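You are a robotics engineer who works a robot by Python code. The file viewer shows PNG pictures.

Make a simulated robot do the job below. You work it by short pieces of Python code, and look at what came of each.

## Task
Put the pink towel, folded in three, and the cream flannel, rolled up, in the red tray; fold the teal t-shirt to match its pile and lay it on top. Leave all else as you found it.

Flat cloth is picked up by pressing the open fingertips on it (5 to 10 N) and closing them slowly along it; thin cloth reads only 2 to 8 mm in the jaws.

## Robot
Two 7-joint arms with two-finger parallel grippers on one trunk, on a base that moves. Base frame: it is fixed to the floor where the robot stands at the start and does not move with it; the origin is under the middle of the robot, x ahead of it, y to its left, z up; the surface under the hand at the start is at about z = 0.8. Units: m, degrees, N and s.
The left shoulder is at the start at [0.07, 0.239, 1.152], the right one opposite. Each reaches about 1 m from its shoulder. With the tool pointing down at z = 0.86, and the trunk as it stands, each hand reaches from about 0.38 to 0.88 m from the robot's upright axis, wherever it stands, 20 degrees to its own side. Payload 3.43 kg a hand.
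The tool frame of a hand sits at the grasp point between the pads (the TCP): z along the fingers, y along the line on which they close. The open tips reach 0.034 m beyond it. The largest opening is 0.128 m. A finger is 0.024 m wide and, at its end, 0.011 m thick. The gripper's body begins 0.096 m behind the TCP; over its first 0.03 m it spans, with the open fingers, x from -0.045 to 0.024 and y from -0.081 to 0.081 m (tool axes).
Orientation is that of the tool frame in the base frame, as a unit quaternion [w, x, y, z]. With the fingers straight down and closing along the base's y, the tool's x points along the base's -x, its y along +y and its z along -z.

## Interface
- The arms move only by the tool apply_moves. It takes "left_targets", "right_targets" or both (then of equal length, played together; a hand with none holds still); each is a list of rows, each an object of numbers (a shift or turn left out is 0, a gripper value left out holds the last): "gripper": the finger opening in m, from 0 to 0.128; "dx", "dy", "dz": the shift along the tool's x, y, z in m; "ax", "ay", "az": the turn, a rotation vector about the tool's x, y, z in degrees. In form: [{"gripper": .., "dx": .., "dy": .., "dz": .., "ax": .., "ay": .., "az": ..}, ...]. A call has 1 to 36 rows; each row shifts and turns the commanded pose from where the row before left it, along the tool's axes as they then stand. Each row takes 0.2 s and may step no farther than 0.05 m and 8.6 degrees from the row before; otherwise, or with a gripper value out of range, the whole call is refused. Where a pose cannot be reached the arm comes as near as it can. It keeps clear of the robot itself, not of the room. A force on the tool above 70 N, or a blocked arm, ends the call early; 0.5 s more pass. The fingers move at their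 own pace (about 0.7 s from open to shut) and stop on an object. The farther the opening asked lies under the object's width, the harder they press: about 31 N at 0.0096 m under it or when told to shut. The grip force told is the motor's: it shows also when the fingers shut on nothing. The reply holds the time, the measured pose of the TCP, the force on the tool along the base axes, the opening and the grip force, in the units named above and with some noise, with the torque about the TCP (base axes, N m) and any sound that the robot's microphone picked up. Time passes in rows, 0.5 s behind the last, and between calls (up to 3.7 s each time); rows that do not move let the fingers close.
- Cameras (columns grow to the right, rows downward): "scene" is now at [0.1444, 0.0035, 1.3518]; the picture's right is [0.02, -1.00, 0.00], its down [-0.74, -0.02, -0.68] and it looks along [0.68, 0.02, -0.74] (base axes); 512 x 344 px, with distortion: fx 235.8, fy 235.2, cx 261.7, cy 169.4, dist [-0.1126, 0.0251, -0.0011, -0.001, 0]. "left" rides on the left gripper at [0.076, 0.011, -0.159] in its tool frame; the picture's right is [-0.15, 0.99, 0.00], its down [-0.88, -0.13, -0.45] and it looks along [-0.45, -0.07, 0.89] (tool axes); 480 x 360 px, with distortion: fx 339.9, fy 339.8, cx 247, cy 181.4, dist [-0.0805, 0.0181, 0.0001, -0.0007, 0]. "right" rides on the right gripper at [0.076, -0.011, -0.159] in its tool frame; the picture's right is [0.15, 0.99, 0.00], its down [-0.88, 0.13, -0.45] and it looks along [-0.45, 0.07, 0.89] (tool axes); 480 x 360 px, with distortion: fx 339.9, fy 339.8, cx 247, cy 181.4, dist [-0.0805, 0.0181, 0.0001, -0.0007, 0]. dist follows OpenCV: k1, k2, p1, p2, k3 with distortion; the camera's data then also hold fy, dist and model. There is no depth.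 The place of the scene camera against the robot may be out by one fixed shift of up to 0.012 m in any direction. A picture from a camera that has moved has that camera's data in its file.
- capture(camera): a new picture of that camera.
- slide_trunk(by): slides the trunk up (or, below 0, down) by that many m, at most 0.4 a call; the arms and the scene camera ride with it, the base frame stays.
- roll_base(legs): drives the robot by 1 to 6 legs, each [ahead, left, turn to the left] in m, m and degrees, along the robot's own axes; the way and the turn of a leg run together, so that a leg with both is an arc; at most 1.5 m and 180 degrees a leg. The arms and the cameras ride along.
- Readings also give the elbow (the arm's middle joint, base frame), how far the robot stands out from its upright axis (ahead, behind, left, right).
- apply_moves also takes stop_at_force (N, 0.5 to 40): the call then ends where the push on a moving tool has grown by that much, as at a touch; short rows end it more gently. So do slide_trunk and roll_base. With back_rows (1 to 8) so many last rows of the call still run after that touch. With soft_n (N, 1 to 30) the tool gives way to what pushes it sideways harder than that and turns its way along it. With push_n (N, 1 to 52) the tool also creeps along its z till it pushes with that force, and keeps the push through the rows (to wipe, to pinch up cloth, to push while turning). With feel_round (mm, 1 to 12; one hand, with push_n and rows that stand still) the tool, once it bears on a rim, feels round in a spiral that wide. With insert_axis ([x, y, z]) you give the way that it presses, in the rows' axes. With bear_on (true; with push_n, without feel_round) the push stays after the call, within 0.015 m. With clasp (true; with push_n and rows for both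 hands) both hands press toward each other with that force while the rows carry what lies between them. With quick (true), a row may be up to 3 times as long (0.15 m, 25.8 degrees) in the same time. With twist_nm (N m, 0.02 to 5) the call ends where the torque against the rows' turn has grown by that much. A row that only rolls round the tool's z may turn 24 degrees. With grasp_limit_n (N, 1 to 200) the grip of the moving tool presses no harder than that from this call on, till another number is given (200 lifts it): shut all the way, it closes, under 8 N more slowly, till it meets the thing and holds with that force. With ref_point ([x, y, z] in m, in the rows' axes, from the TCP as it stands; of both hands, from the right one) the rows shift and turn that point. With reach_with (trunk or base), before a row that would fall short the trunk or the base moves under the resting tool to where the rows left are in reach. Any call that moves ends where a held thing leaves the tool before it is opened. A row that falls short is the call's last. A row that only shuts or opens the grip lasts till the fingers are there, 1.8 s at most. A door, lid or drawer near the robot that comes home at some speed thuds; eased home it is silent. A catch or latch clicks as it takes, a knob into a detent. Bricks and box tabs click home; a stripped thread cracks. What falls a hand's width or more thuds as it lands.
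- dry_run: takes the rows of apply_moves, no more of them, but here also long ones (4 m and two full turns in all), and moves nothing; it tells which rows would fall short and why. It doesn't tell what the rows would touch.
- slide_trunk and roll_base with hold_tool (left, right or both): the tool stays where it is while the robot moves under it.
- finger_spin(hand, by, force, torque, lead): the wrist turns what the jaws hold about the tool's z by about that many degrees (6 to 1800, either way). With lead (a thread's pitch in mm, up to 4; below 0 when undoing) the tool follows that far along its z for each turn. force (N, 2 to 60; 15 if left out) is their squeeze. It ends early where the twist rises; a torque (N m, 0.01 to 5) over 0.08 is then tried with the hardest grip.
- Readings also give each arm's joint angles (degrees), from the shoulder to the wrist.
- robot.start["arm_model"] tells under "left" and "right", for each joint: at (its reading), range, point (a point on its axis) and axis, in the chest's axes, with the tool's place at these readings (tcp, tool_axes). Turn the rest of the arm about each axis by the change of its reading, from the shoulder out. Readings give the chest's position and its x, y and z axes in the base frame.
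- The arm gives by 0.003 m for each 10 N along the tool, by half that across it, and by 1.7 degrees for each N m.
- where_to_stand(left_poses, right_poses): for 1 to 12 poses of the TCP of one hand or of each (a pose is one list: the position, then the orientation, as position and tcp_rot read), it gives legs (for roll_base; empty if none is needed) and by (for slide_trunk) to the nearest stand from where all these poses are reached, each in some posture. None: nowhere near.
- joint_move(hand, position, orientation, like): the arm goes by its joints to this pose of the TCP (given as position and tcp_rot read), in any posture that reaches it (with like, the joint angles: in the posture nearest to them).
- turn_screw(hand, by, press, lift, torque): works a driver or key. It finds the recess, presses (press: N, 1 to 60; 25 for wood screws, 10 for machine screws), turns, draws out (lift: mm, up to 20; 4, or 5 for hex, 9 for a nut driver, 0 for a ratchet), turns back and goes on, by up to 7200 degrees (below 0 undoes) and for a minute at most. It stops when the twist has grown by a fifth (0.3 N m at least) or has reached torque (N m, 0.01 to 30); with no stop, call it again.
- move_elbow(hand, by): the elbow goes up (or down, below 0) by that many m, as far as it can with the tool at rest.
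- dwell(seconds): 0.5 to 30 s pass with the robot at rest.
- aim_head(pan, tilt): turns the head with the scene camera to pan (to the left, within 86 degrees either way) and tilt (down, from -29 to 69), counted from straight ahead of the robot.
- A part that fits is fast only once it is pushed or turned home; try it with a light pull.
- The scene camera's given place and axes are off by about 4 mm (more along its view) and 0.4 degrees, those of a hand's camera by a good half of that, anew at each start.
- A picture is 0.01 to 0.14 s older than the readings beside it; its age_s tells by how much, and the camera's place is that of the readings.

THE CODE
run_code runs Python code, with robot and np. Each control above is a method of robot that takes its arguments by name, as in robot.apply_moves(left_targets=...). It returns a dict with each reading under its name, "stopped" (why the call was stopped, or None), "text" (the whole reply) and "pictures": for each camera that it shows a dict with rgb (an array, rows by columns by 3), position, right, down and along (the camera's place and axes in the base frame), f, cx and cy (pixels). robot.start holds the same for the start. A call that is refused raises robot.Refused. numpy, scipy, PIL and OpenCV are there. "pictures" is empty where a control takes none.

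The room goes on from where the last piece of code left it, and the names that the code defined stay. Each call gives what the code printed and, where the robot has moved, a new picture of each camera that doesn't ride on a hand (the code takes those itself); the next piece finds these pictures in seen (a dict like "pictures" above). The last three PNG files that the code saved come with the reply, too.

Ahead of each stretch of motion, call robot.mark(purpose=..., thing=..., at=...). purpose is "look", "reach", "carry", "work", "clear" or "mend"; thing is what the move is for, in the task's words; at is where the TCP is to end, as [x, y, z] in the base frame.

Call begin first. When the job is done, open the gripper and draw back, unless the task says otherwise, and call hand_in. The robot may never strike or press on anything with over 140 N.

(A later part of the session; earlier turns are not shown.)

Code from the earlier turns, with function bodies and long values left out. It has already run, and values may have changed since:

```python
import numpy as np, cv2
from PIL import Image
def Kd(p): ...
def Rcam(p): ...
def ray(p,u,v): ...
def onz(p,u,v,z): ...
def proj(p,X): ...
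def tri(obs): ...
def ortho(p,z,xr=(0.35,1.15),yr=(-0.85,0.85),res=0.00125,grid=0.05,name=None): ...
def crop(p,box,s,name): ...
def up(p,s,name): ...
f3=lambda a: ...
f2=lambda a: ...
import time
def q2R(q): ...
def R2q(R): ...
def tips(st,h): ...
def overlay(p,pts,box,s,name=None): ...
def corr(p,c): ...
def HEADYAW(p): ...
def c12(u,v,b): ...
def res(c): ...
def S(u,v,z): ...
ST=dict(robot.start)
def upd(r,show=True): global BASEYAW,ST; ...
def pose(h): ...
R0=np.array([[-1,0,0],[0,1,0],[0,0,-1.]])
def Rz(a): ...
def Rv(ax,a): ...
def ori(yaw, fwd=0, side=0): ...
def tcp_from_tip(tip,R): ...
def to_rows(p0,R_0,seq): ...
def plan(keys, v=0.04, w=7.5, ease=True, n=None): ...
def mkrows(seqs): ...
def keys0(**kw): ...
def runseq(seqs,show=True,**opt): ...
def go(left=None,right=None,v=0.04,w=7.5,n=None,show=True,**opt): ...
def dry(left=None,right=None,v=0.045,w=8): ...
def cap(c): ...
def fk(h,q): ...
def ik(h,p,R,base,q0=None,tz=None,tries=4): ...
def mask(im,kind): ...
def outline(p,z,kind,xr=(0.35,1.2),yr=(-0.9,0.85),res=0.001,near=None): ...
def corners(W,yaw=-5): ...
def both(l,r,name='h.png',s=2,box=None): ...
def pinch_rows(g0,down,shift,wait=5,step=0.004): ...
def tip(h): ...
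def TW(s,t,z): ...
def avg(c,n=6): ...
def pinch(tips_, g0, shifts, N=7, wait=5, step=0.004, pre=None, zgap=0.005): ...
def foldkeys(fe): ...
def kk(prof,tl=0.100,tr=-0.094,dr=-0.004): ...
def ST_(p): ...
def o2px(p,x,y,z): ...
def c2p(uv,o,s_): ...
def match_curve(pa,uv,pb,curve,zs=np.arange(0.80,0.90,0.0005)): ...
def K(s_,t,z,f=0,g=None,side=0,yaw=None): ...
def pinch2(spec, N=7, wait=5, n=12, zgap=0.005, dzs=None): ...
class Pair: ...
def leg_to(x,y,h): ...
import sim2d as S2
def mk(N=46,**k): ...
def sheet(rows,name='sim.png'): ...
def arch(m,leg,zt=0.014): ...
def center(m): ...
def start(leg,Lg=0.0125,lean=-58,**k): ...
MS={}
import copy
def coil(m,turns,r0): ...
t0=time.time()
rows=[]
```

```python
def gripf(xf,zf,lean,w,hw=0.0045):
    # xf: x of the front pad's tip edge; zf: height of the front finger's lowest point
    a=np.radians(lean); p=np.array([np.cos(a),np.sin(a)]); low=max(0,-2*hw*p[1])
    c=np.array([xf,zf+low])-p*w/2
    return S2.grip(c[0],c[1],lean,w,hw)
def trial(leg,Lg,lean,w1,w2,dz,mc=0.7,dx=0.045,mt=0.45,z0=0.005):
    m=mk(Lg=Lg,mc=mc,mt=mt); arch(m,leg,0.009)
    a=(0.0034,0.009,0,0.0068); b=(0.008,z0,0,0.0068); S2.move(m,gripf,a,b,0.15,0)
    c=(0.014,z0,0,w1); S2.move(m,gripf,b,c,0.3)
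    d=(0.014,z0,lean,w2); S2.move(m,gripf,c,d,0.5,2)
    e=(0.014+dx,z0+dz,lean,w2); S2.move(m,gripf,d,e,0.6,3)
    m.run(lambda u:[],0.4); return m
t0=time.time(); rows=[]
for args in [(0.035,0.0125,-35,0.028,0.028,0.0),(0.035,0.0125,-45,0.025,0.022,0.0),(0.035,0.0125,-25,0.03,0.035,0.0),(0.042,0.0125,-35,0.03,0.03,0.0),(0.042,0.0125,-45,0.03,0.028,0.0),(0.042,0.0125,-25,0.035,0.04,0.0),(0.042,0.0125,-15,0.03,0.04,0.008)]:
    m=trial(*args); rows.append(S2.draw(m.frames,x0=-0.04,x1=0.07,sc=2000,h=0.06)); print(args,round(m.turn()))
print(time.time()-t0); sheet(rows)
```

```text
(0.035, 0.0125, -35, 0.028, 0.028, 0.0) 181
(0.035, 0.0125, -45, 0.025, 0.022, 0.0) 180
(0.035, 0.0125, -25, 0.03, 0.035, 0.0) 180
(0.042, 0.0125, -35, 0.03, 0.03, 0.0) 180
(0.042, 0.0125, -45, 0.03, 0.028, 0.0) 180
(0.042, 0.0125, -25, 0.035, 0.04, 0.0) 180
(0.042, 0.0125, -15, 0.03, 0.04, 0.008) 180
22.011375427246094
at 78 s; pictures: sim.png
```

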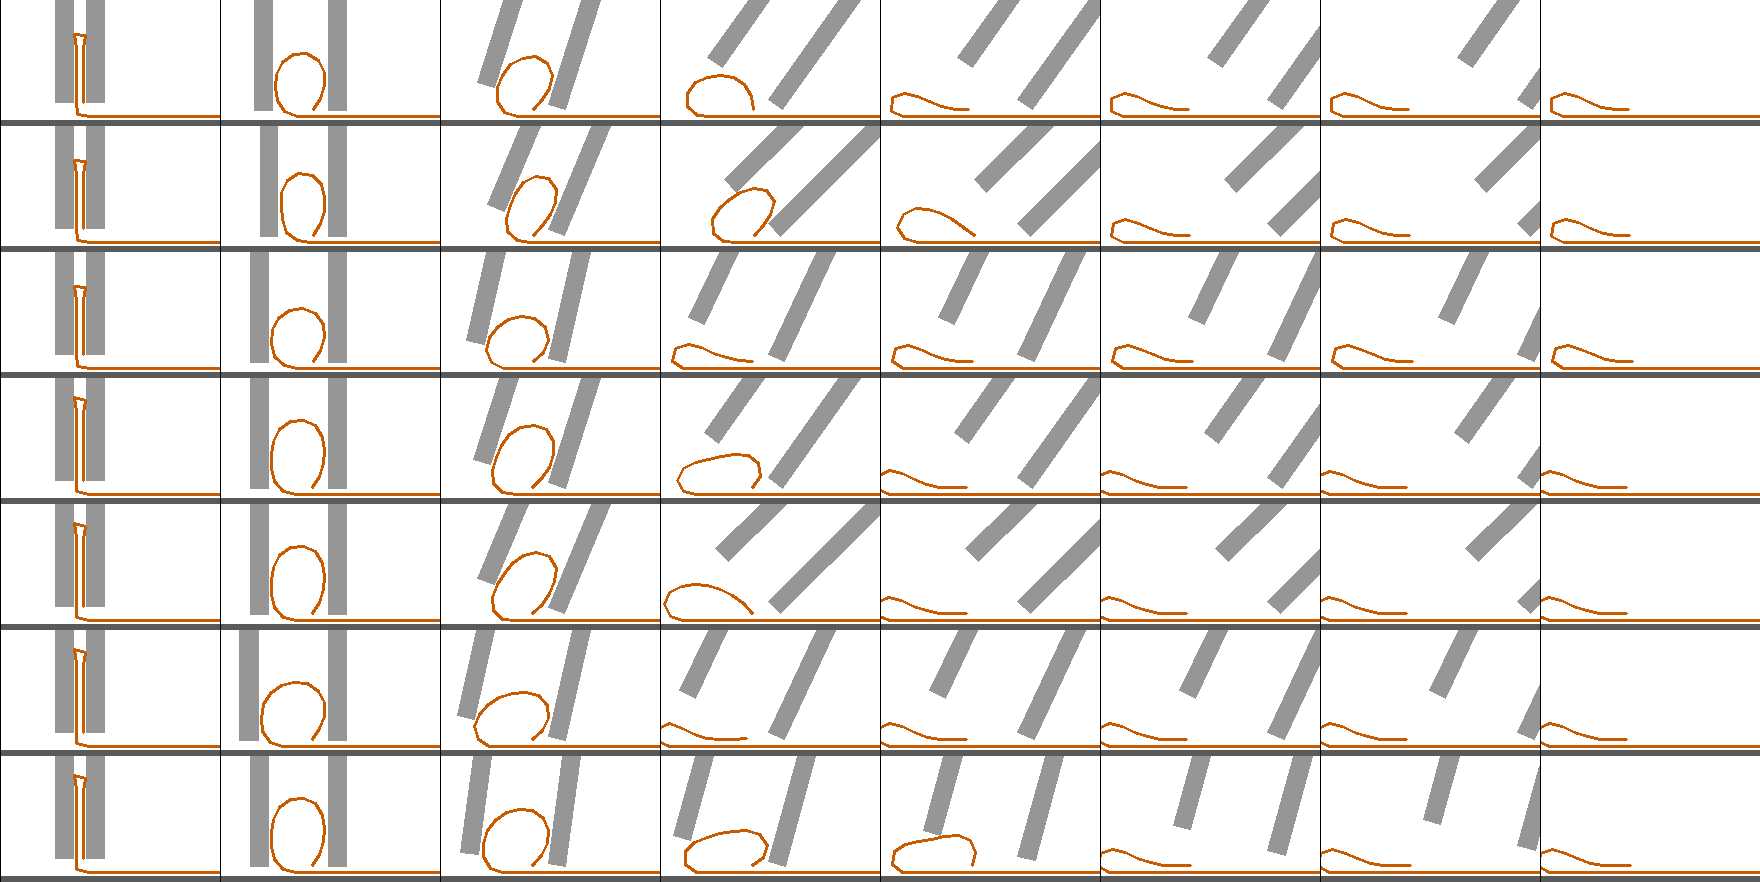

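```python
def gripr(xr,zr,lean,w,hw=0.0045):
    a=np.radians(lean); p=np.array([np.cos(a),np.sin(a)]); c=np.array([xr,zr])+p*w/2
    return S2.grip(c[0],c[1],lean,w,hw)
def trial2(leg,Lg,path,mc=0.7,mt=0.45,z0=0.005,w1=0.028):
    m=mk(Lg=Lg,mc=mc,mt=mt); arch(m,leg,0.009)
    a=(-0.0034,0.009,0,0.0068); b=(-0.0034,z0,0,0.0068); S2.move(m,gripr,a,b,0.1,0)
    c=(0.008-w1,z0,0,w1); S2.move(m,gripr,b,c,0.3)
    for dx,z,w in path:
        d=(0.008-w1+dx,z,0,w); S2.move(m,gripr,c,d,0.3); c=d
    S2.move(m,gripr,c,(c[0]+0.005,0.05,0,c[3]),0.2,0)
    m.run(lambda u:[],0.4); return m
pA=[(0.010,0.011,0.045),(0.025,0.017,0.06),(0.045,0.018,0.06),(0.065,0.018,0.06)]
pB=[(0.012,0.007,0.045),(0.028,0.012,0.06),(0.045,0.017,0.06),(0.065,0.018,0.06)]
t0=time.time(); rows=[]; MS=[]
for args in [(0.035,0.0125,pA),(0.035,0.0125,pB),(0.042,0.0125,pA),(0.042,0.0125,pB),(0.042,0.0105,pB),(0.042,0.015,pB),(0.042,0.0125,pB,0.4,0.3),(0.042,0.0125,pB,1.0,0.3)]:
    m=trial2(*args); MS.append(m); rows.append(S2.draw(m.frames,x0=-0.04,x1=0.09,sc=2000,h=0.05)); print(args[:2],args[3:],round(m.turn()),round(m.x[-1,0],3))
print(time.time()-t0); sheet(rows)
```

```text
(0.035, 0.0125) () 360 0.219
(0.035, 0.0125) () 360 0.223
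(0.042, 0.0125) () 360 0.205
(0.042, 0.0125) () 360 0.209
(0.042, 0.0105) () 360 0.21
(0.042, 0.015) () 360 0.205
(0.042, 0.0125) (0.4, 0.3) 360 0.212
(0.042, 0.0125) (1.0, 0.3) 360 0.212
29.15782880783081
at 78 s; pictures: sim.png
```

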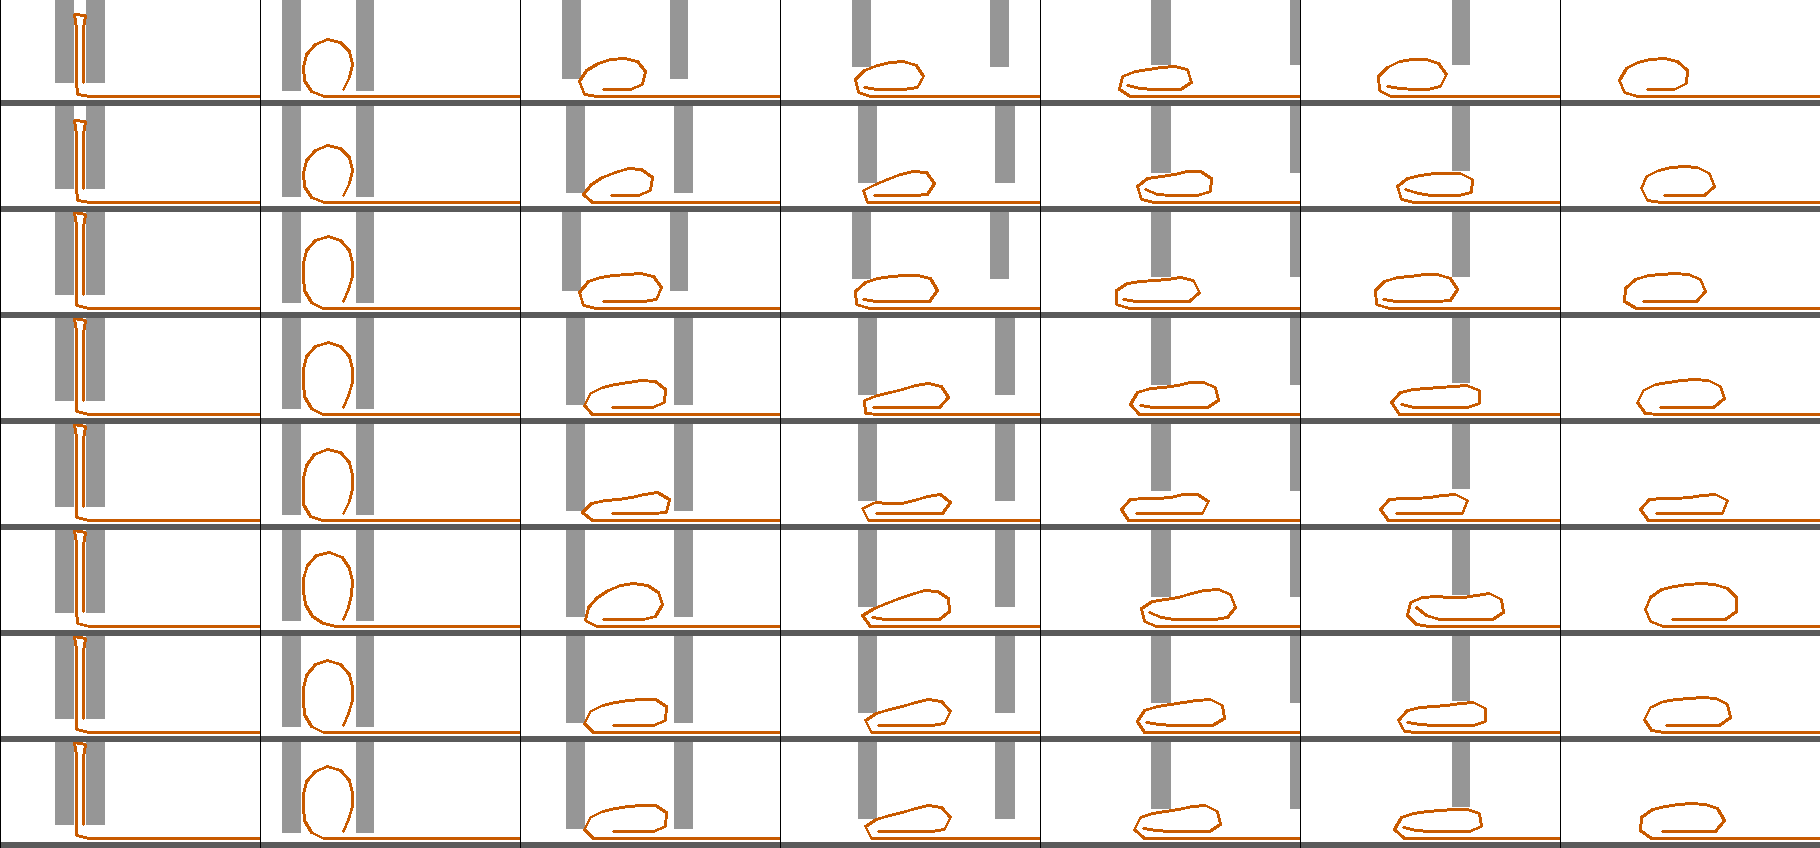

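```python
def palm(m,lean,h0,h1,travel,n=4,lead=0.012):
    a,b,top=center(m); xc=(a+b)/2; sl=np.tan(np.radians(90-lean))
    # underside passes through (xc,h0) at start; tip lies 'lead' ahead of the roll's middle
    def f(u):
        d=lead+travel*u; x=xc+lead+2*travel*u; z=h0+(h1-h0)*u-sl*d
        return S2.block(x+0.0055*np.cos(np.radians(lean)),z+0.0055*np.sin(np.radians(lean)),lean,0.0055)
    def g(u):
        c=f(0)[0]; return [(c[0]+[0,0.02*(1-u)],)+c[1:]]
    m.run(g,0.15,0); m.run(f,travel/0.06,n)
    def g2(u):
        c=f(1)[0]; return [(c[0]+[0,0.03*u],)+c[1:]]
    m.run(g2,0.2,0); m.run(lambda u:[],0.3)
t0=time.time(); rows=[]
for i,(h0,h1,h2) in [(0,(0.016,0.021,0.026)),(0,(0.018,0.024,0.028)),(3,(0.016,0.021,0.026)),(7,(0.015,0.019,0.023)),(4,(0.014,0.019,0.023))]:
    m=copy.deepcopy(MS[i]); m.frames=[]
    palm(m,84,h0,h1,0.08); a=round(m.turn()); palm(m,84,h1,h2,0.08)
    fr=[S2.draw([f],x0=np.median(f[0][:18,0])-0.04,x1=np.median(f[0][:18,0])+0.0502,sc=2000,h=0.045)[0] for f in m.frames]
    rows.append(fr); print(i,a,round(m.turn()),np.round(center(m),3),round(m.x[-1,0],3))
print(time.time()-t0); sheet(rows)
```

```text
0 360 185 [-0.036 -0.018  0.015] 0.219
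0 360 185 [-0.037 -0.018  0.015] 0.219
3 360 359 [-0.02   0.022  0.02 ] 0.209
7 360 360 [-0.006  0.035  0.021] 0.212
4 521 360 [-0.005  0.037  0.017] 0.21
19.637747526168823
at 78 s; pictures: sim.png
```

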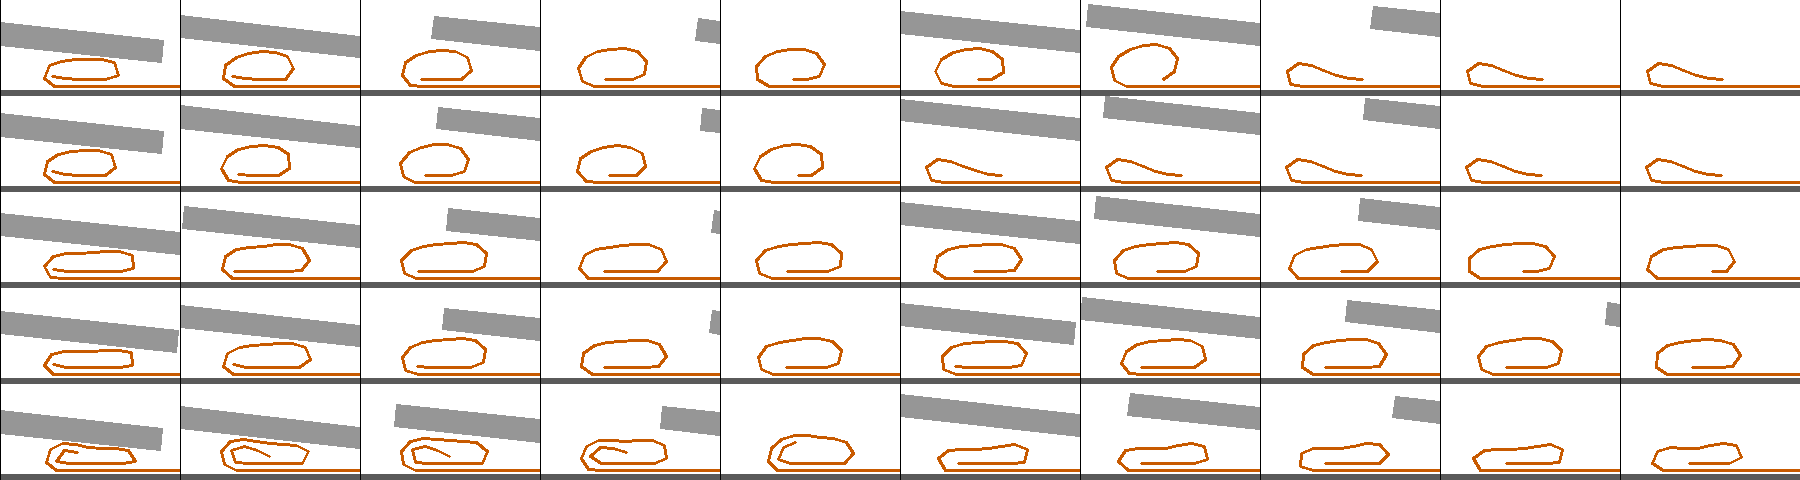

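```python
def show(ms,name='sim.png',w=0.09):
    rows=[]
    for m in ms:
        rr=[]
        for f in m.frames:
            i=f[0][:,1]>0.006; xc=(f[0][i,0].min()+f[0][i,0].max())/2 if i.any() else 0
            im=S2.draw([f],x0=xc-w/2,x1=xc+w/2+0.0002,sc=1800,h=0.045)[0]; cv2.putText(im,f'{xc:.3f}',(3,12),0,0.4,(0,0,255),1); rr.append(im)
        rows.append(rr)
    sheet(rows,name)
t0=time.time(); ms=[]
for i,(h0,h1,h2),mf in [(0,(0.013,0.016,0.021),1.0),(0,(0.015,0.017,0.022),1.0),(3,(0.013,0.016,0.02),1.0),(7,(0.012,0.015,0.02),1.0),(0,(0.016,0.019,0.023),2.0),(4,(0.012,0.015,0.02),1.5)]:
    m=copy.deepcopy(MS[i]); m.frames=[]; m.mf=mf
    palm(m,88,h0,h1,0.08); a=round(m.turn()); palm(m,88,h1,h2,0.08)
    ms.append(m); print(i,a,round(m.turn()),np.round(center(m),3),round(m.x[-1,0],3))
print(time.time()-t0); show(ms)
```

```text
0 360 360 [-0.002  0.036  0.022] 0.219
0 360 360 [-0.011  0.023  0.022] 0.219
3 360 360 [0.002 0.044 0.02 ] 0.209
7 360 360 [0.139 0.181 0.021] 0.35
0 642 897 [0.11  0.147 0.029] 0.227
4 360 360 [0.007 0.053 0.016] 0.211
26.262653350830078
at 78 s; pictures: sim.png
```

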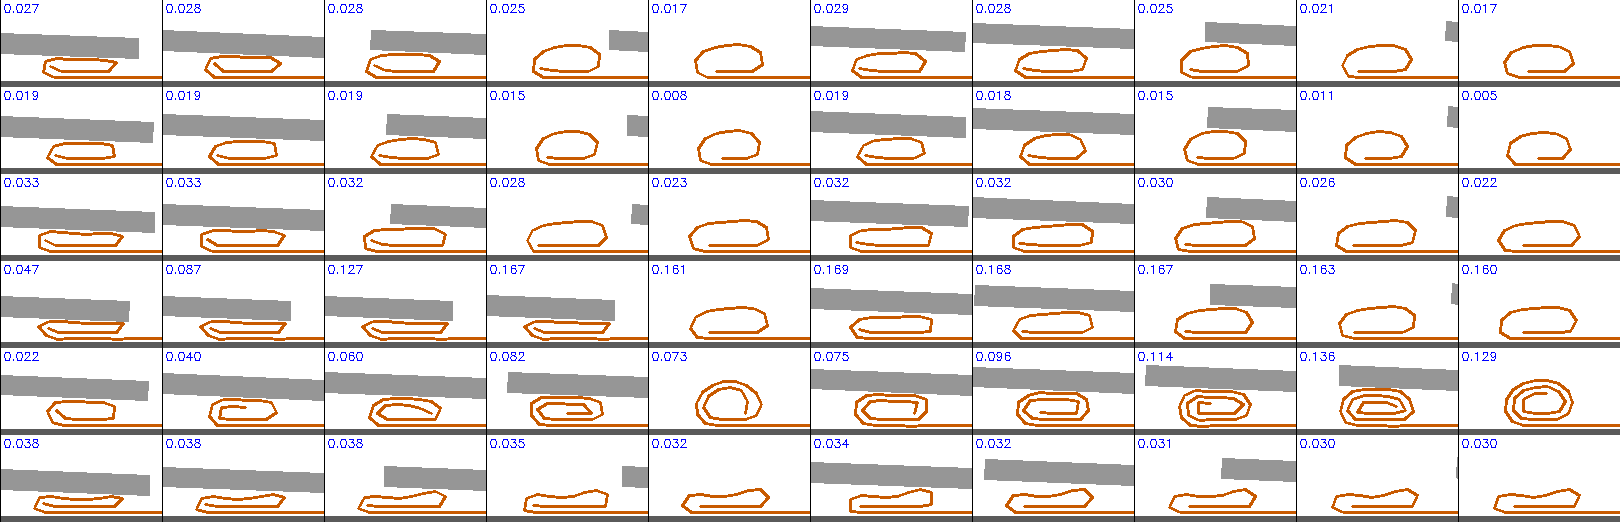

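```python
def gl(x,z,lean,w,hw=0.0045):
    # x: middle between the tips; z: height of the lowest finger corner
    a=np.radians(lean); return S2.grip(x,z+abs(np.sin(a))*(w/2+2*hw),lean,w,hw)
def cycle(m,a0,a1,wg,wo=0.062,snap=1):
    a,b,top=center(m); xc=(a+b)/2; R=0.016
    sn=lambda d:np.sin(np.radians(d))
    k0=(xc+0.004*sn(a0),0.03,a0,wo); k1=(xc+0.004*sn(a0),0.0045,a0*0.5,wo-0.008); k2=(xc+0.008*sn(a0),0.0045,a0,wg)
    S2.move(m,gl,k0,k1,0.15,0); S2.move(m,gl,k1,k2,0.4,snap)
    adv=R*np.radians(a0-a1)
    k3=(xc+adv/2,0.008,(a0+a1)/2,wg); k4=(xc+adv+0.012*sn(a1),0.0045,a1,wg)
    S2.move(m,gl,k2,k3,0.25,0); S2.move(m,gl,k3,k4,0.25,snap)
    return k4
def release(m,k4,dx=0.028,zt=0.02):
    x,z,a1,wg=k4; c=gl(*k4)[0][0]; xr=c[0]+0.0045; zr=c[1]
    def f(xr,zr,lean,w):
        a=np.radians(lean); zr=max(zr,0.0045-np.sin(a)*(w+0.009)); return gripr(xr,zr,lean,w)
    a=(xr,zr,a1,wg); b=(xr+0.004,zr,a1*0.35,wg+0.022); c=(xr+dx*0.6,zt-0.003,0,wg+0.035); d=(xr+dx*1.5,zt,0,0.06)
    S2.move(m,f,a,b,0.25); S2.move(m,f,b,c,0.25,0); S2.move(m,f,c,d,0.25); S2.move(m,f,d,(d[0],0.045,0,0.06),0.1,0); m.run(lambda u:[],0.15)
t0=time.time(); ms=[]
for i,a0,a1,mf in[(0,30,-30,1.0),(7,30,-30,1.0),(4,35,-25,1.0)]:
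    m=copy.deepcopy(MS[i]); m.mf=mf; out=[]
    for c_,wg in enumerate([0.016,0.019,0.021,0.023]):
        if c_%2==0: m.frames=[]
        release(m,cycle(m,a0,a1,wg),zt=0.018+0.002*c_); out.append((round(m.turn()),round(m.x[-1,0]-np.mean(center(m)[:2]),3)))
        if c_%2==1: ms.append(copy.copy(m))
    print(i,out,np.round(center(m),3))
print(time.time()-t0); show(ms)
```

```text
0 [(371, np.float64(0.199)), (360, np.float64(0.203)), (361, np.float64(0.195)), (360, np.float64(0.191))] [0.116 0.158 0.021]
7 [(360, np.float64(0.184)), (360, np.float64(0.179)), (360, np.float64(0.176)), (360, np.float64(0.175))] [0.178 0.226 0.02 ]
4 [(360, np.float64(0.171)), (360, np.float64(0.168)), (361, np.float64(0.167)), (366, np.float64(0.159))] [0.194 0.246 0.016]
36.43586707115173
at 78 s; pictures: sim.png
```

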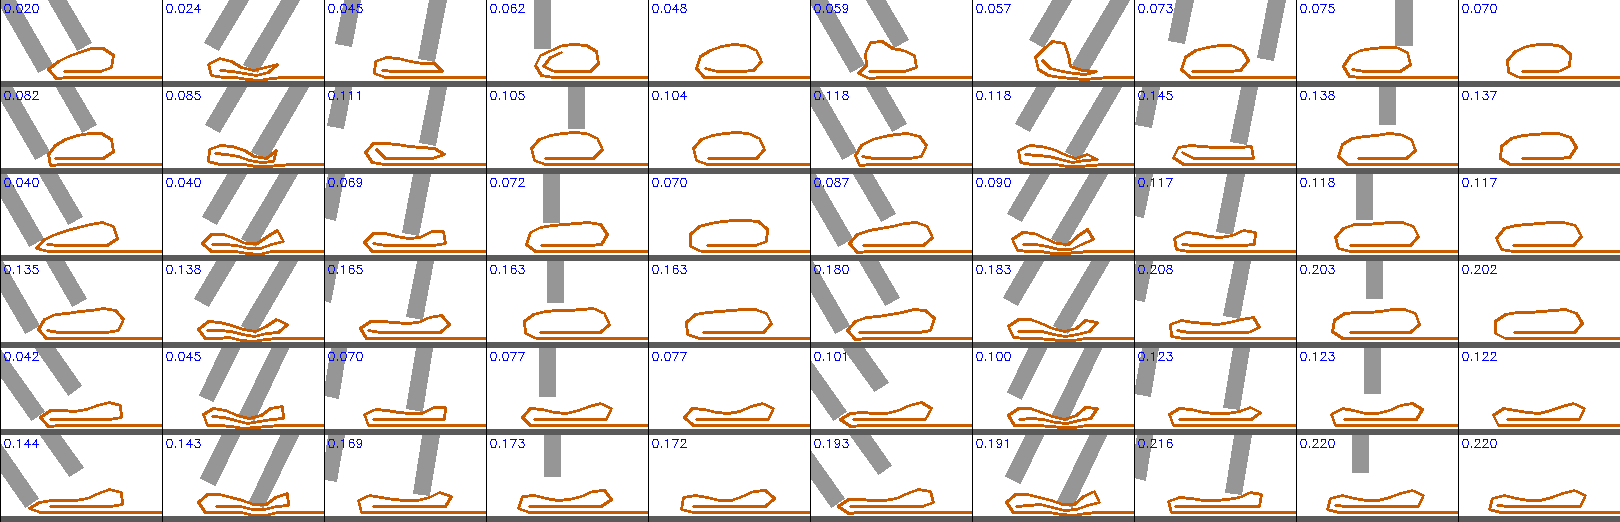

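```python
def cycle2(m,a1,wg,lift=0.004,wo=0.064):
    a,b,top=center(m); xc=(a+b)/2+0.002
    k0=(xc,0.03,0,wo); k1=(xc,0.0045,0,wo); k2=(xc,0.0045,0,wg)
    S2.move(m,gl,k0,k1,0.12,0); S2.move(m,gl,k1,k2,0.4,1)
    if a1==0: return k2
    k4=(xc+0.00015*abs(a1),0.0045+lift,a1,wg)
    S2.move(m,gl,k2,k4,0.4,1)
    return k4
def release2(m,k4,dx=0.028,zt=0.02):
    x,z,a1,wg=k4; c=gl(*k4)[0][0]; xr=c[0]+0.0045; zr=c[1]
    def f(xr,zr,lean,w):
        a=np.radians(lean); zr=max(zr,0.0045-np.sin(a)*(w+0.009)); return gripr(xr,zr,lean,w)
    a=(xr,zr,a1,wg); b=(xr+0.003,max(zr-0.006,0.012),a1*0.15,wg+0.026); c=(xr+dx*0.6,zt-0.003,0,wg+0.04); d=(xr+dx*1.5,zt,0,0.06)
    S2.move(m,f,a,b,0.25); S2.move(m,f,b,c,0.25,0); S2.move(m,f,c,d,0.25); S2.move(m,f,d,(d[0],0.045,0,0.06),0.1,0); m.run(lambda u:[],0.15)
t0=time.time(); ms=[]
for i,a1,mf in[(0,-35,1.0),(7,-35,1.0),(4,-35,1.0),(0,0,1.0)]:
    m=copy.deepcopy(MS[i]); m.mf=mf; out=[]
    for c_,wg in enumerate([0.016,0.019,0.021,0.023]):
        if c_%2==0: m.frames=[]
        release2(m,cycle2(m,a1,wg),zt=0.018+0.002*c_); out.append((round(m.turn()),float(round(m.x[-1,0]-np.mean(center(m)[:2]),3))))
        if c_%2==1: ms.append(copy.copy(m))
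    print(i,out,np.round(center(m),3))
print(time.time()-t0); show(ms)
```

```text
0 [(360, 0.204), (360, 0.199), (360, 0.217), (198, 0.249)] [-0.008  0.011  0.016]
7 [(362, 0.195), (361, 0.198), (360, 0.205), (188, 0.247)] [0.005 0.023 0.015]
4 [(360, 0.195), (360, 0.208), (360, 0.222), (360, 0.223)] [0.012 0.041 0.019]
0 [(362, 0.198), (526, 0.175), (570, 0.162), (720, 0.144)] [0.101 0.135 0.027]
40.468465089797974
at 78 s; pictures: sim.png
```

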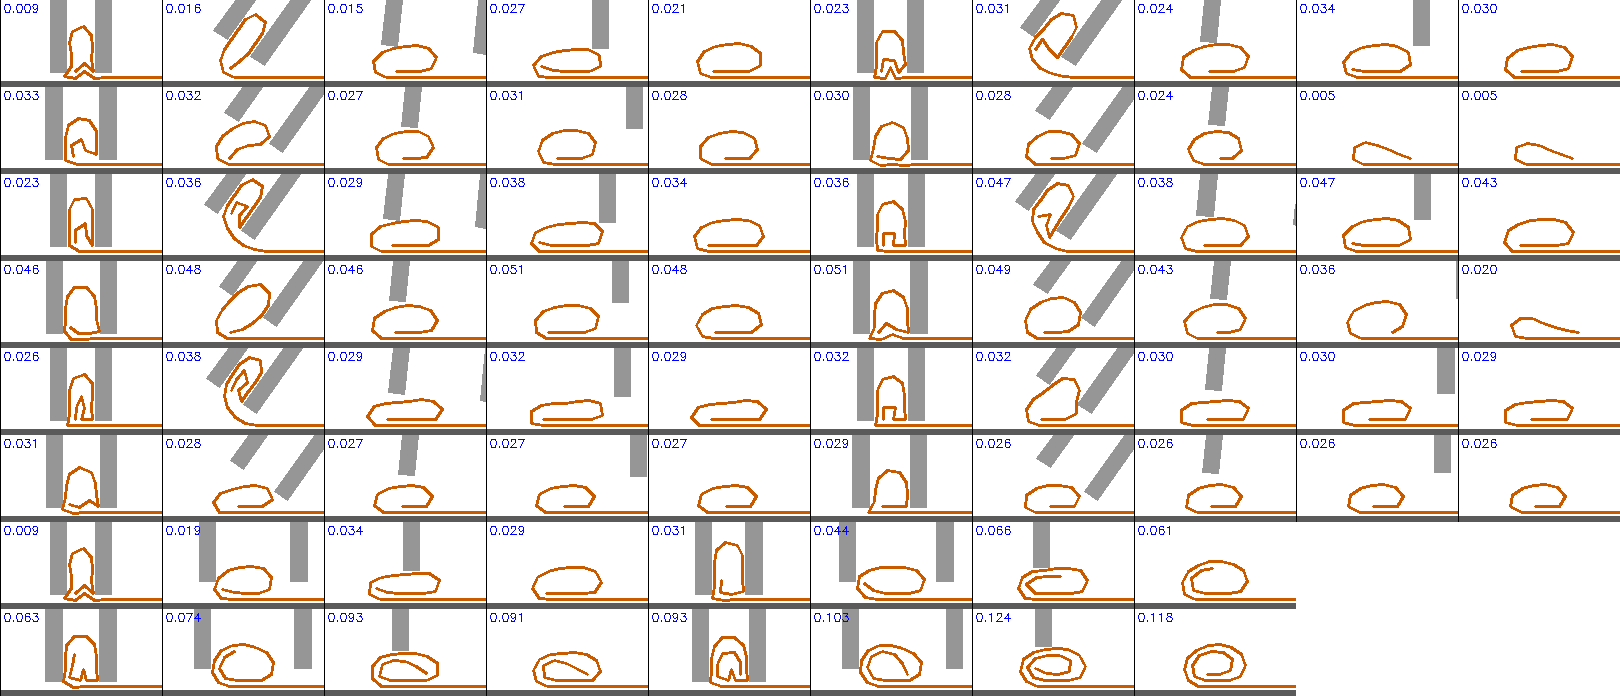

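```python
import shutil; print(shutil.which('gcc'),shutil.which('cc'))
def pathrun(m,f,pts,speed=0.15,snap=0):
    for a,b in zip(pts[:-1],pts[1:]):
        T=max(np.hypot(b[0]-a[0],b[1]-a[1])/speed,0.02); S2.move(m,f,a,b,T,snap)
def stroke(m,kind,h):
    a,b,top=center(m)
    if kind=='rack':   # two narrow tips in a row
        w=0.05; f=lambda x,z:gripr(x-w-0.009,z,0,w)
        pts=[(a-0.001,0.03),(a-0.001,0.006),(a+0.016,h-0.002),(a+0.05,h),(a+0.10,h),(a+0.15,h+0.002),(a+0.18,h+0.003),(a+0.185,0.04)]
    if kind=='wide':   # one 24 mm tip
        f=lambda x,z:S2.block(x-0.012,z,0)
        pts=[(a-0.001,0.03),(a-0.001,0.006),(a+0.016,h-0.002),(a+0.04,h),(a+0.07,h),(a+0.10,h+0.001),(a+0.12,h+0.002),(a+0.125,0.04)]
    if kind=='narrow':
        f=lambda x,z:S2.block(x-0.0045,z,0,0.0045)
        pts=[(a-0.001,0.03),(a-0.001,0.006),(a+0.016,h-0.002),(a+0.04,h),(a+0.06,h),(a+0.08,h+0.001),(a+0.095,h+0.002),(a+0.10,0.04)]
    pathrun(m,f,pts[:2],0.3); pathrun(m,f,pts[1:-1],0.15,1); pathrun(m,f,pts[-2:],0.3); m.run(lambda u:[],0.2)
def left_(m): return float(round(m.x[-1,0]-np.mean(center(m)[:2]),3))
t0=time.time(); ms=[]
for kind in('narrow','wide','rack'):
  for i,mf,h in[(0,1.0,0.015),(7,1.0,0.015),(4,1.5,0.014)]:
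    m=copy.deepcopy(MS[i]); m.mf=mf; m.frames=[]; out=[left_(m)]
    for c_ in range(2):
        stroke(m,kind,h+0.003*c_); out.append((round(m.turn()),left_(m)))
    ms.append(m); print(kind,i,out,np.round(center(m),3))
print(time.time()-t0); show(ms,w=0.08)
```

```text
None None
narrow 0 [0.212, (360, 0.194), (360, 0.19)] [0.014 0.055 0.021]
narrow 7 [0.19, (360, 0.187), (360, 0.187)] [0.014 0.056 0.021]
narrow 4 [0.186, (360, 0.17), (360, 0.168)] [0.031 0.076 0.016]
wide 0 [0.212, (360, 0.193), (360, 0.191)] [0.013 0.054 0.021]
wide 7 [0.19, (360, 0.188), (360, 0.188)] [0.011 0.054 0.021]
wide 4 [0.186, (360, 0.17), (360, 0.168)] [0.031 0.076 0.016]
rack 0 [0.212, (360, 0.189), (360, 0.188)] [0.015 0.056 0.02 ]
rack 7 [0.19, (360, 0.185), (360, 0.185)] [0.008 0.052 0.021]
rack 4 [0.186, (360, 0.17), (360, 0.168)] [0.031 0.076 0.016]
27.81975555419922
at 78 s; pictures: sim.png
```

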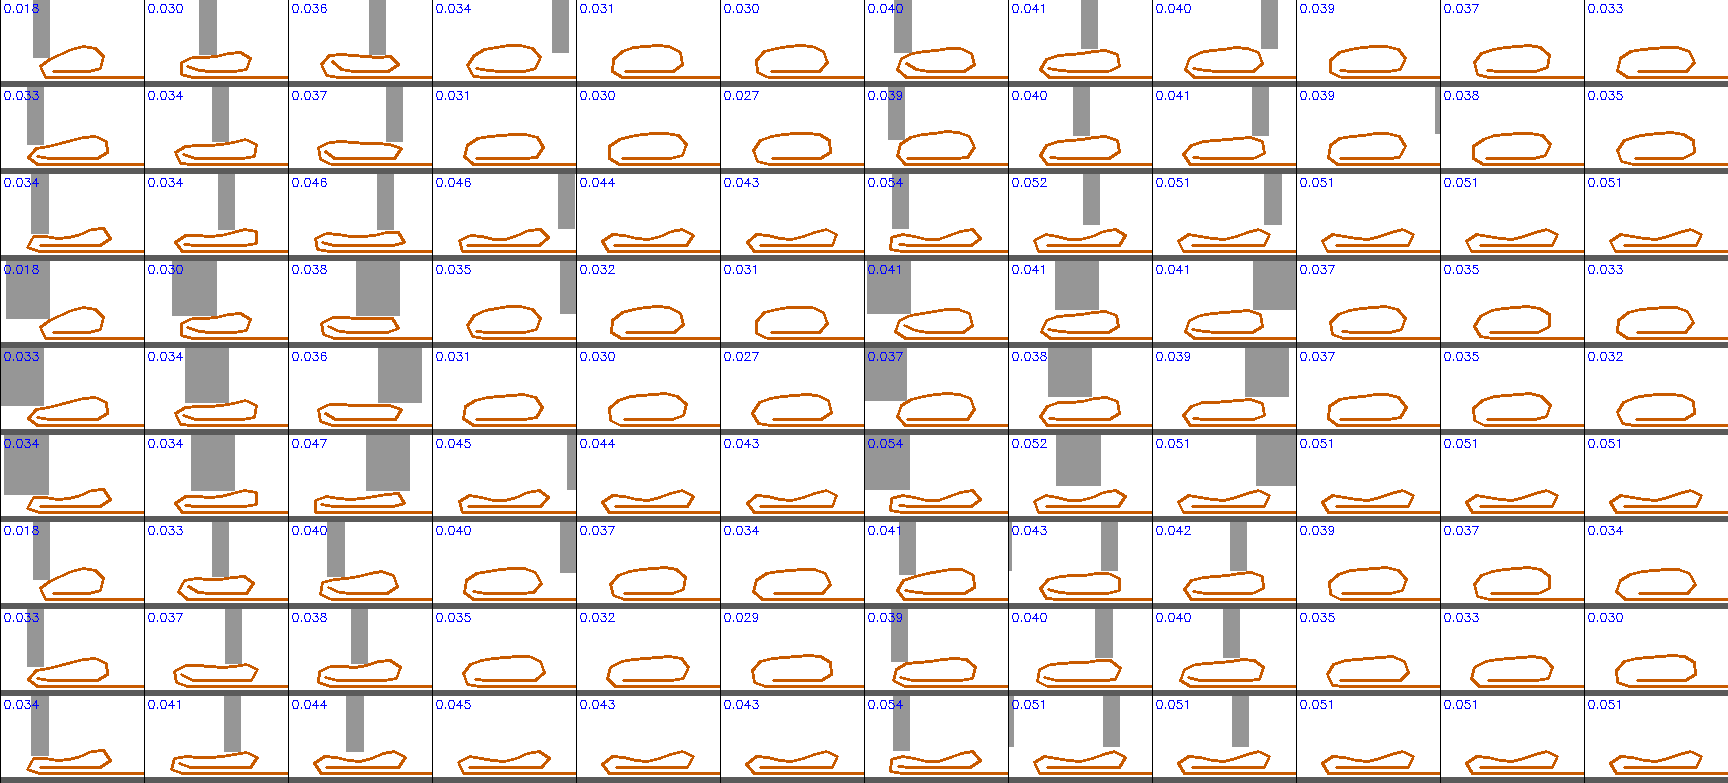

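```python
def foldover(m,a0=30,a1=-45,wg=0.009,w0=0.034,reach=0.062,H=0.022):
    a,b,top=center(m); W=b-a
    f=lambda xr,zr,lean,w: gripr(xr,zr+max(0,np.sin(np.radians(lean)))*0.009,lean,w)
    k0=(a-0.004,0.03,a0,w0); k1=(a-0.004,0.001,a0,w0); k2=(a+0.012,0.001,a0*0.8,wg)
    S2.move(m,f,k0,k1,0.15,0); S2.move(m,f,k1,k2,0.35,1)
    k3=(a+0.012+reach*0.22,H,0,wg); k4=(a+0.012+reach*0.55,H+0.008,a1*0.7,wg); k5=(a+0.012+reach*0.85,0.02,a1,wg)
    S2.move(m,f,k2,k3,0.25,1); S2.move(m,f,k3,k4,0.25,0); S2.move(m,f,k4,k5,0.25,1)
    k6=(k5[0]+0.004,0.024,a1*0.6,wg+0.022); k7=(k5[0]+0.02,0.024,0,0.05)
    S2.move(m,f,k5,k6,0.25,1); S2.move(m,f,k6,k7,0.2,0); S2.move(m,f,k7,(k7[0],0.05,0,0.05),0.1,0); m.run(lambda u:[],0.2)
t0=time.time(); ms=[]
for i,mf,kw in[(0,1.0,{}),(7,1.0,{}),(4,1.0,{}),(0,1.0,dict(a0=15,w0=0.045,a1=-35))]:
    m=copy.deepcopy(MS[i]); m.mf=mf; out=[left_(m)]
    for c_,wg in enumerate([0.007,0.012,0.014,0.016]):
        if c_%2==0: m.frames=[]
        foldover(m,wg=wg,**kw); out.append((round(m.turn()),left_(m)))
        if c_%2==1: ms.append(copy.copy(m))
    print(i,out,np.round(center(m),3))
print(time.time()-t0); show(ms)
```

```text
0 [0.212, (360, 0.178), (460, 0.162), (360, 0.182), (360, 0.175)] [0.154 0.202 0.02 ]
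7 [0.19, (361, 0.188), (360, 0.189), (360, 0.19), (360, 0.191)] [0.106 0.148 0.021]
4 [0.186, (360, 0.188), (360, 0.187), (360, 0.194), (360, 0.202)] [0.101 0.139 0.017]
0 [0.212, (360, 0.179), (360, 0.16), (566, 0.126), (720, 0.09)] [0.133 0.185 0.025]
45.66362762451172
at 78 s; pictures: sim.png
```

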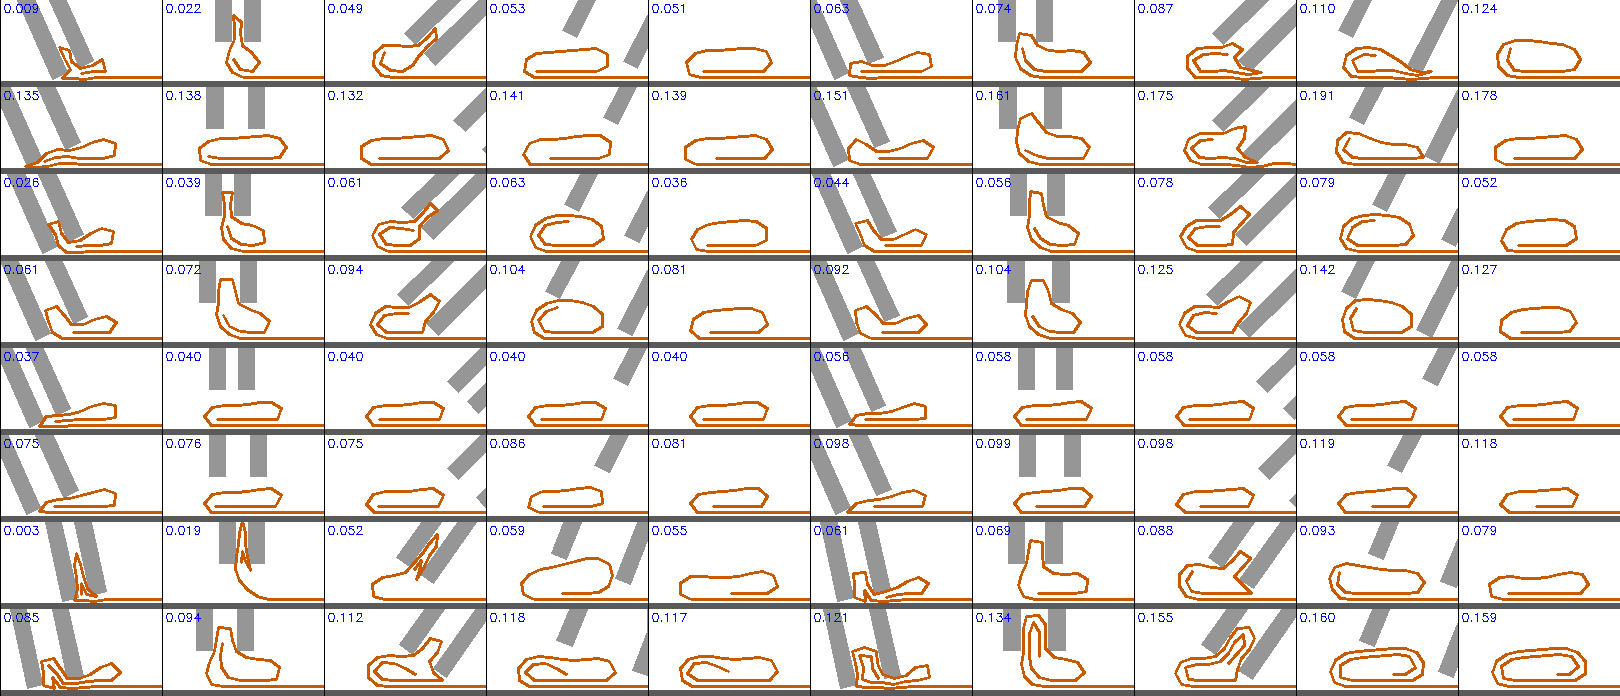

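```python
def fork(h,yaw,tilt,spin=0):
    # fingers point inward, 'tilt' below level, camera on top; spin>0 rolls the top away from the robot
    sg=1 if h=='left' else -1
    R=Rz(yaw)@Rv([1,0,0],-sg*(90-tilt))@Rz(sg*90)@R0
    return R@Rv([0,0,1],-sg*spin)
print(np.round(fork('left',0,20),2)); print(np.round(fork('left',0,0,90),2)); print(np.round(fork('right',0,0,90),2))
def elbow_w(h,q,base,tz): 
    return np.round(Rz(base[2])@fk(h,q)[2][3]+[base[0],base[1],tz],2)
base=(0.0,0.0,0)
for tz in(1.15,1.30,1.40):
    print('trunk',tz)
    for name,rr,z,tilt,spins in[('pinch',0.60,0.815,20,[0]),('pinch',0.52,0.815,20,[0]),('wind',0.48,0.97,0,[0,120,240,280,310,340,370]),('down',0.45,0.825,22,[None])]:
        out=[]
        if name!='down': q=np.array([80,45,-90,110,-10,60,-100.])
        for sp in spins:
            sp=340 if sp is None else sp
            R=fork('left',0,tilt,sp); 
            if sp and name=='wind': q=q.copy(); q[6]=min(168,q[6]+(sp-last))
            e,q=ik('left',tcp_from_tip([rr,0.07,z],R),R,base,q0=q,tz=tz,tries=1); last=sp
            print('  ',name,rr,sp,e,q,elbow_w('left',q,base,tz))
```

```text
[[-0.   -1.    0.  ]
 [-0.34  0.   -0.94]
 [ 0.94 -0.   -0.34]]
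[[ 1. -0.  0.]
 [-0. -0. -1.]
 [ 0.  1. -0.]]
[[ 1.  0.  0.]
 [ 0. -0.  1.]
 [ 0. -1. -0.]]
trunk 1.15
   pinch 0.6 0 0.0 [  72.   47. -100.   91.  -18.   39. -101.] [0.36 0.53 1.05]
   pinch 0.52 0 0.0 [  71.   54. -103.  107.  -21.   30. -101.] [0.33 0.57 1.05]
   wind 0.48 0 0.0 [  64.   62.  -87.  118.   -3.   34. -111.] [0.27 0.6  1.05]
   wind 0.48 120 0.0 [ 64.  62. -87. 118.  -3.  34.   9.] [0.27 0.6  1.05]
   wind 0.48 240 0.0 [ 64.  62. -87. 118.  -3.  34. 129.] [0.27 0.6  1.05]
   wind 0.48 280 0.0 [ 64.  62. -87. 118.  -2.  34. 169.] [0.27 0.6  1.05]
   wind 0.48 310 0.0 [  92.   58. -124.  118.   29.   38.  169.] [0.32 0.59 1.14]
   wind 0.48 340 21.4 [ 103.   51. -144.  122.   56.   44.  169.] [0.35 0.56 1.19]
   wind 0.48 370 57.7 [ 104.   53. -144.  133.   82.   35.  169.] [0.34 0.57 1.19]
   down 0.45 340 10.7 [  98.   49. -144.  123.   50.   21.  169.] [0.36 0.55 1.17]
trunk 1.3
   pinch 0.6 0 0.0 [  56.   39.  -96.   72.  -16.   46. -116.] [0.36 0.48 1.1 ]
   pinch 0.52 0 0.0 [  53.   46.  -97.   88.  -18.   36. -118.] [0.32 0.52 1.11]
   wind 0.48 0 0.0 [  48.   55.  -86.  103.   -3.   42. -126.] [0.27 0.57 1.12]
   wind 0.48 120 0.0 [ 48.  55. -86. 103.  -3.  42.  -6.] [0.27 0.57 1.12]
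   wind 0.48 240 0.0 [ 48.  55. -86. 103.  -3.  42. 114.] [0.27 0.57 1.12]
   wind 0.48 280 0.0 [ 48.  55. -86. 103.  -3.  42. 154.] [0.27 0.57 1.12]
   wind 0.48 310 0.0 [  62.   54. -106.  103.   14.   43.  169.] [0.31 0.57 1.16]
   wind 0.48 340 4.9 [  86.   43. -144.  104.   48.   55.  169.] [0.39 0.52 1.25]
   wind 0.48 370 52.7 [  84.   46. -144.  116.   70.   46.  169.] [0.37 0.53 1.24]
   down 0.45 340 0.0 [  80.   40. -144.  103.   47.   33.  166.] [0.4  0.5  1.22]
trunk 1.4
   pinch 0.6 0 0.0 [  48.   28.  -93.   49.  -14.   56. -126.] [0.36 0.41 1.14]
   pinch 0.52 0 0.0 [  44.   38.  -93.   70.  -16.   44. -128.] [0.31 0.48 1.14]
   wind 0.48 0 0.0 [  41.   48.  -86.   88.   -4.   50. -133.] [0.27 0.54 1.17]
   wind 0.48 120 0.0 [ 41.  48. -86.  88.  -4.  50. -13.] [0.27 0.54 1.17]
   wind 0.48 240 0.0 [ 41.  48. -86.  88.  -4.  50. 107.] [0.27 0.54 1.17]
   wind 0.48 280 0.0 [ 41.  48. -86.  88.  -4.  50. 147.] [0.27 0.54 1.17]
   wind 0.48 310 0.0 [ 48.  48. -97.  88.   6.  50. 169.] [0.29 0.54 1.19]
   wind 0.48 340 0.0 [  73.   36. -143.   88.   47.   62.  169.] [0.4  0.47 1.27]
   wind 0.48 370 53.5 [  73.   40. -144.  102.   67.   53.  169.] [0.38 0.5  1.28]
   down 0.45 340 0.0 [  68.   33. -144.   86.   48.   41.  164.] [0.4  0.46 1.24]
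at 78 s; pictures: none, as the robot has not moved
```

```python
robot.mark(purpose='reach',thing='cream flannel',at=[0.66,-0.172,0.85])
upd(robot.roll_base(legs=[leg_to(0.18,0.0,-8)]))
upd(robot.aim_head(pan=0,tilt=52),False)
print(ST['robot x, y, heading'])
s2=avg('scene',3); ortho(s2,0.803,(0.4,1.15),(-0.7,0.7),0.001,name='o.png')
W=outline(s2,0.803,'cream'); print(corners(W,-9))
```

```text
t 80.3 stopped: None
  left [0.7579, -0.0763, 0.9913] F [-0.1, -0.4, -0.1] w 0.0402 g 0.0 q [112.6, 14.4, -108.9, 96.9, -69.6, 75.5, -95.6]
  right [0.7766, -0.273, 0.9924] F [0.2, 0.1, -0.1] w 0.04 g 0.1 q [107.2, 35.3, -103.3, 97.3, -76.6, 85.1, -128.3]
[0.1841, 0.0068, -8.2]
{'NL': array([ 0.51 , -0.123]), 'NR': array([ 0.472, -0.38 ]), 'FR': array([ 0.769, -0.426]), 'FL': array([ 0.805, -0.175])}
at 82 s; pictures: scene, o.png
```

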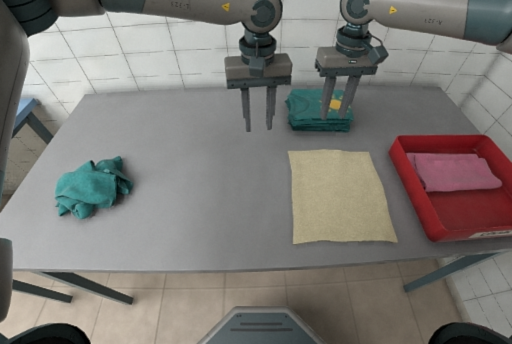

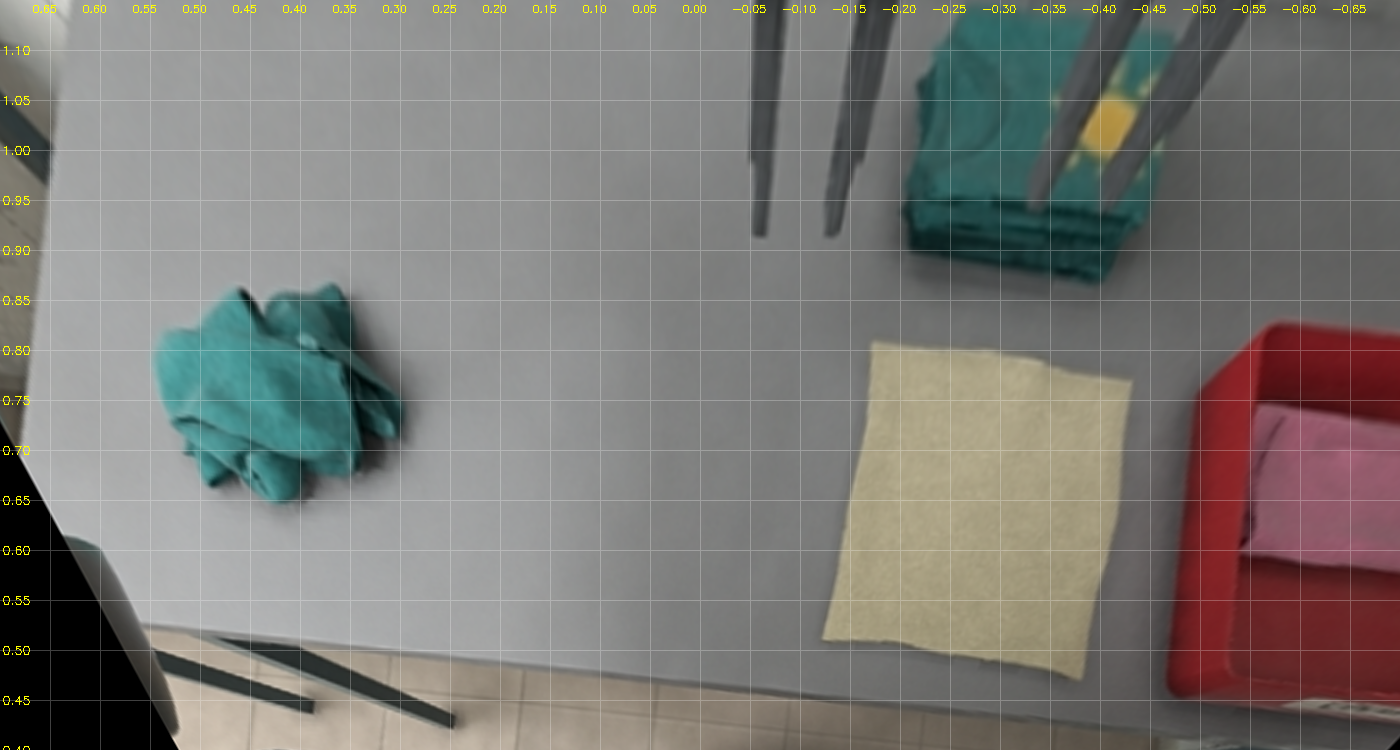

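```python
YT=-8.8; ex=Rz(YT)[:,0]; ey=Rz(YT)[:,1]
Rl=ori(YT+90); t0_=np.array([0.656,-0.178,0.803])
kl=[(tcp_from_tip([0.69,-0.13,0.90],ori(35)),ori(35),0.10),(tcp_from_tip(t0_+[0,0,0.04],ori(YT+85)),ori(YT+85),0.124),(tcp_from_tip(t0_+[0,0,0.007],Rl),Rl,0.124)]
Ra=ori(-45,0,10); Rb=fork('right',YT,55)
kr=[(tcp_from_tip([0.76,-0.35,0.96],Ra),Ra,0.05),(tcp_from_tip([0.735,-0.375,0.96],fork('right',YT+8,62)),fork('right',YT+8,62),0.06),(tcp_from_tip([0.73,-0.375,0.96],Rb),Rb,0.06)]
d=dry(left=kl,right=kr)
if 'every row' in d['text']:
    go(left=kl,right=kr,v=0.035,w=8)
    l=cap('left'); up(l,2,'l.png')
```

```text
14 rows: every row is in reach
t 85.5 stopped: None
  left [0.6563, -0.1779, 0.8436] F [0.4, 0.2, 0.3] w 0.124 g 0.0 q [109.5, -6.0, -123.6, 99.5, -73.2, 53.0, 3.1]
  right [0.7271, -0.3944, 0.9888] F [3.3, 1.4, 1.3] w 0.06 g 0.0 q [103.2, 63.1, -103.1, 97.3, -54.4, 69.4, -61.8]
  extra {"left joints allow a turn about the tool's z of": [170.0, -150.0], "right joints allow a turn about the tool's z of": [250.0, -110.0]}
at 86 s; pictures: scene, l.png
```

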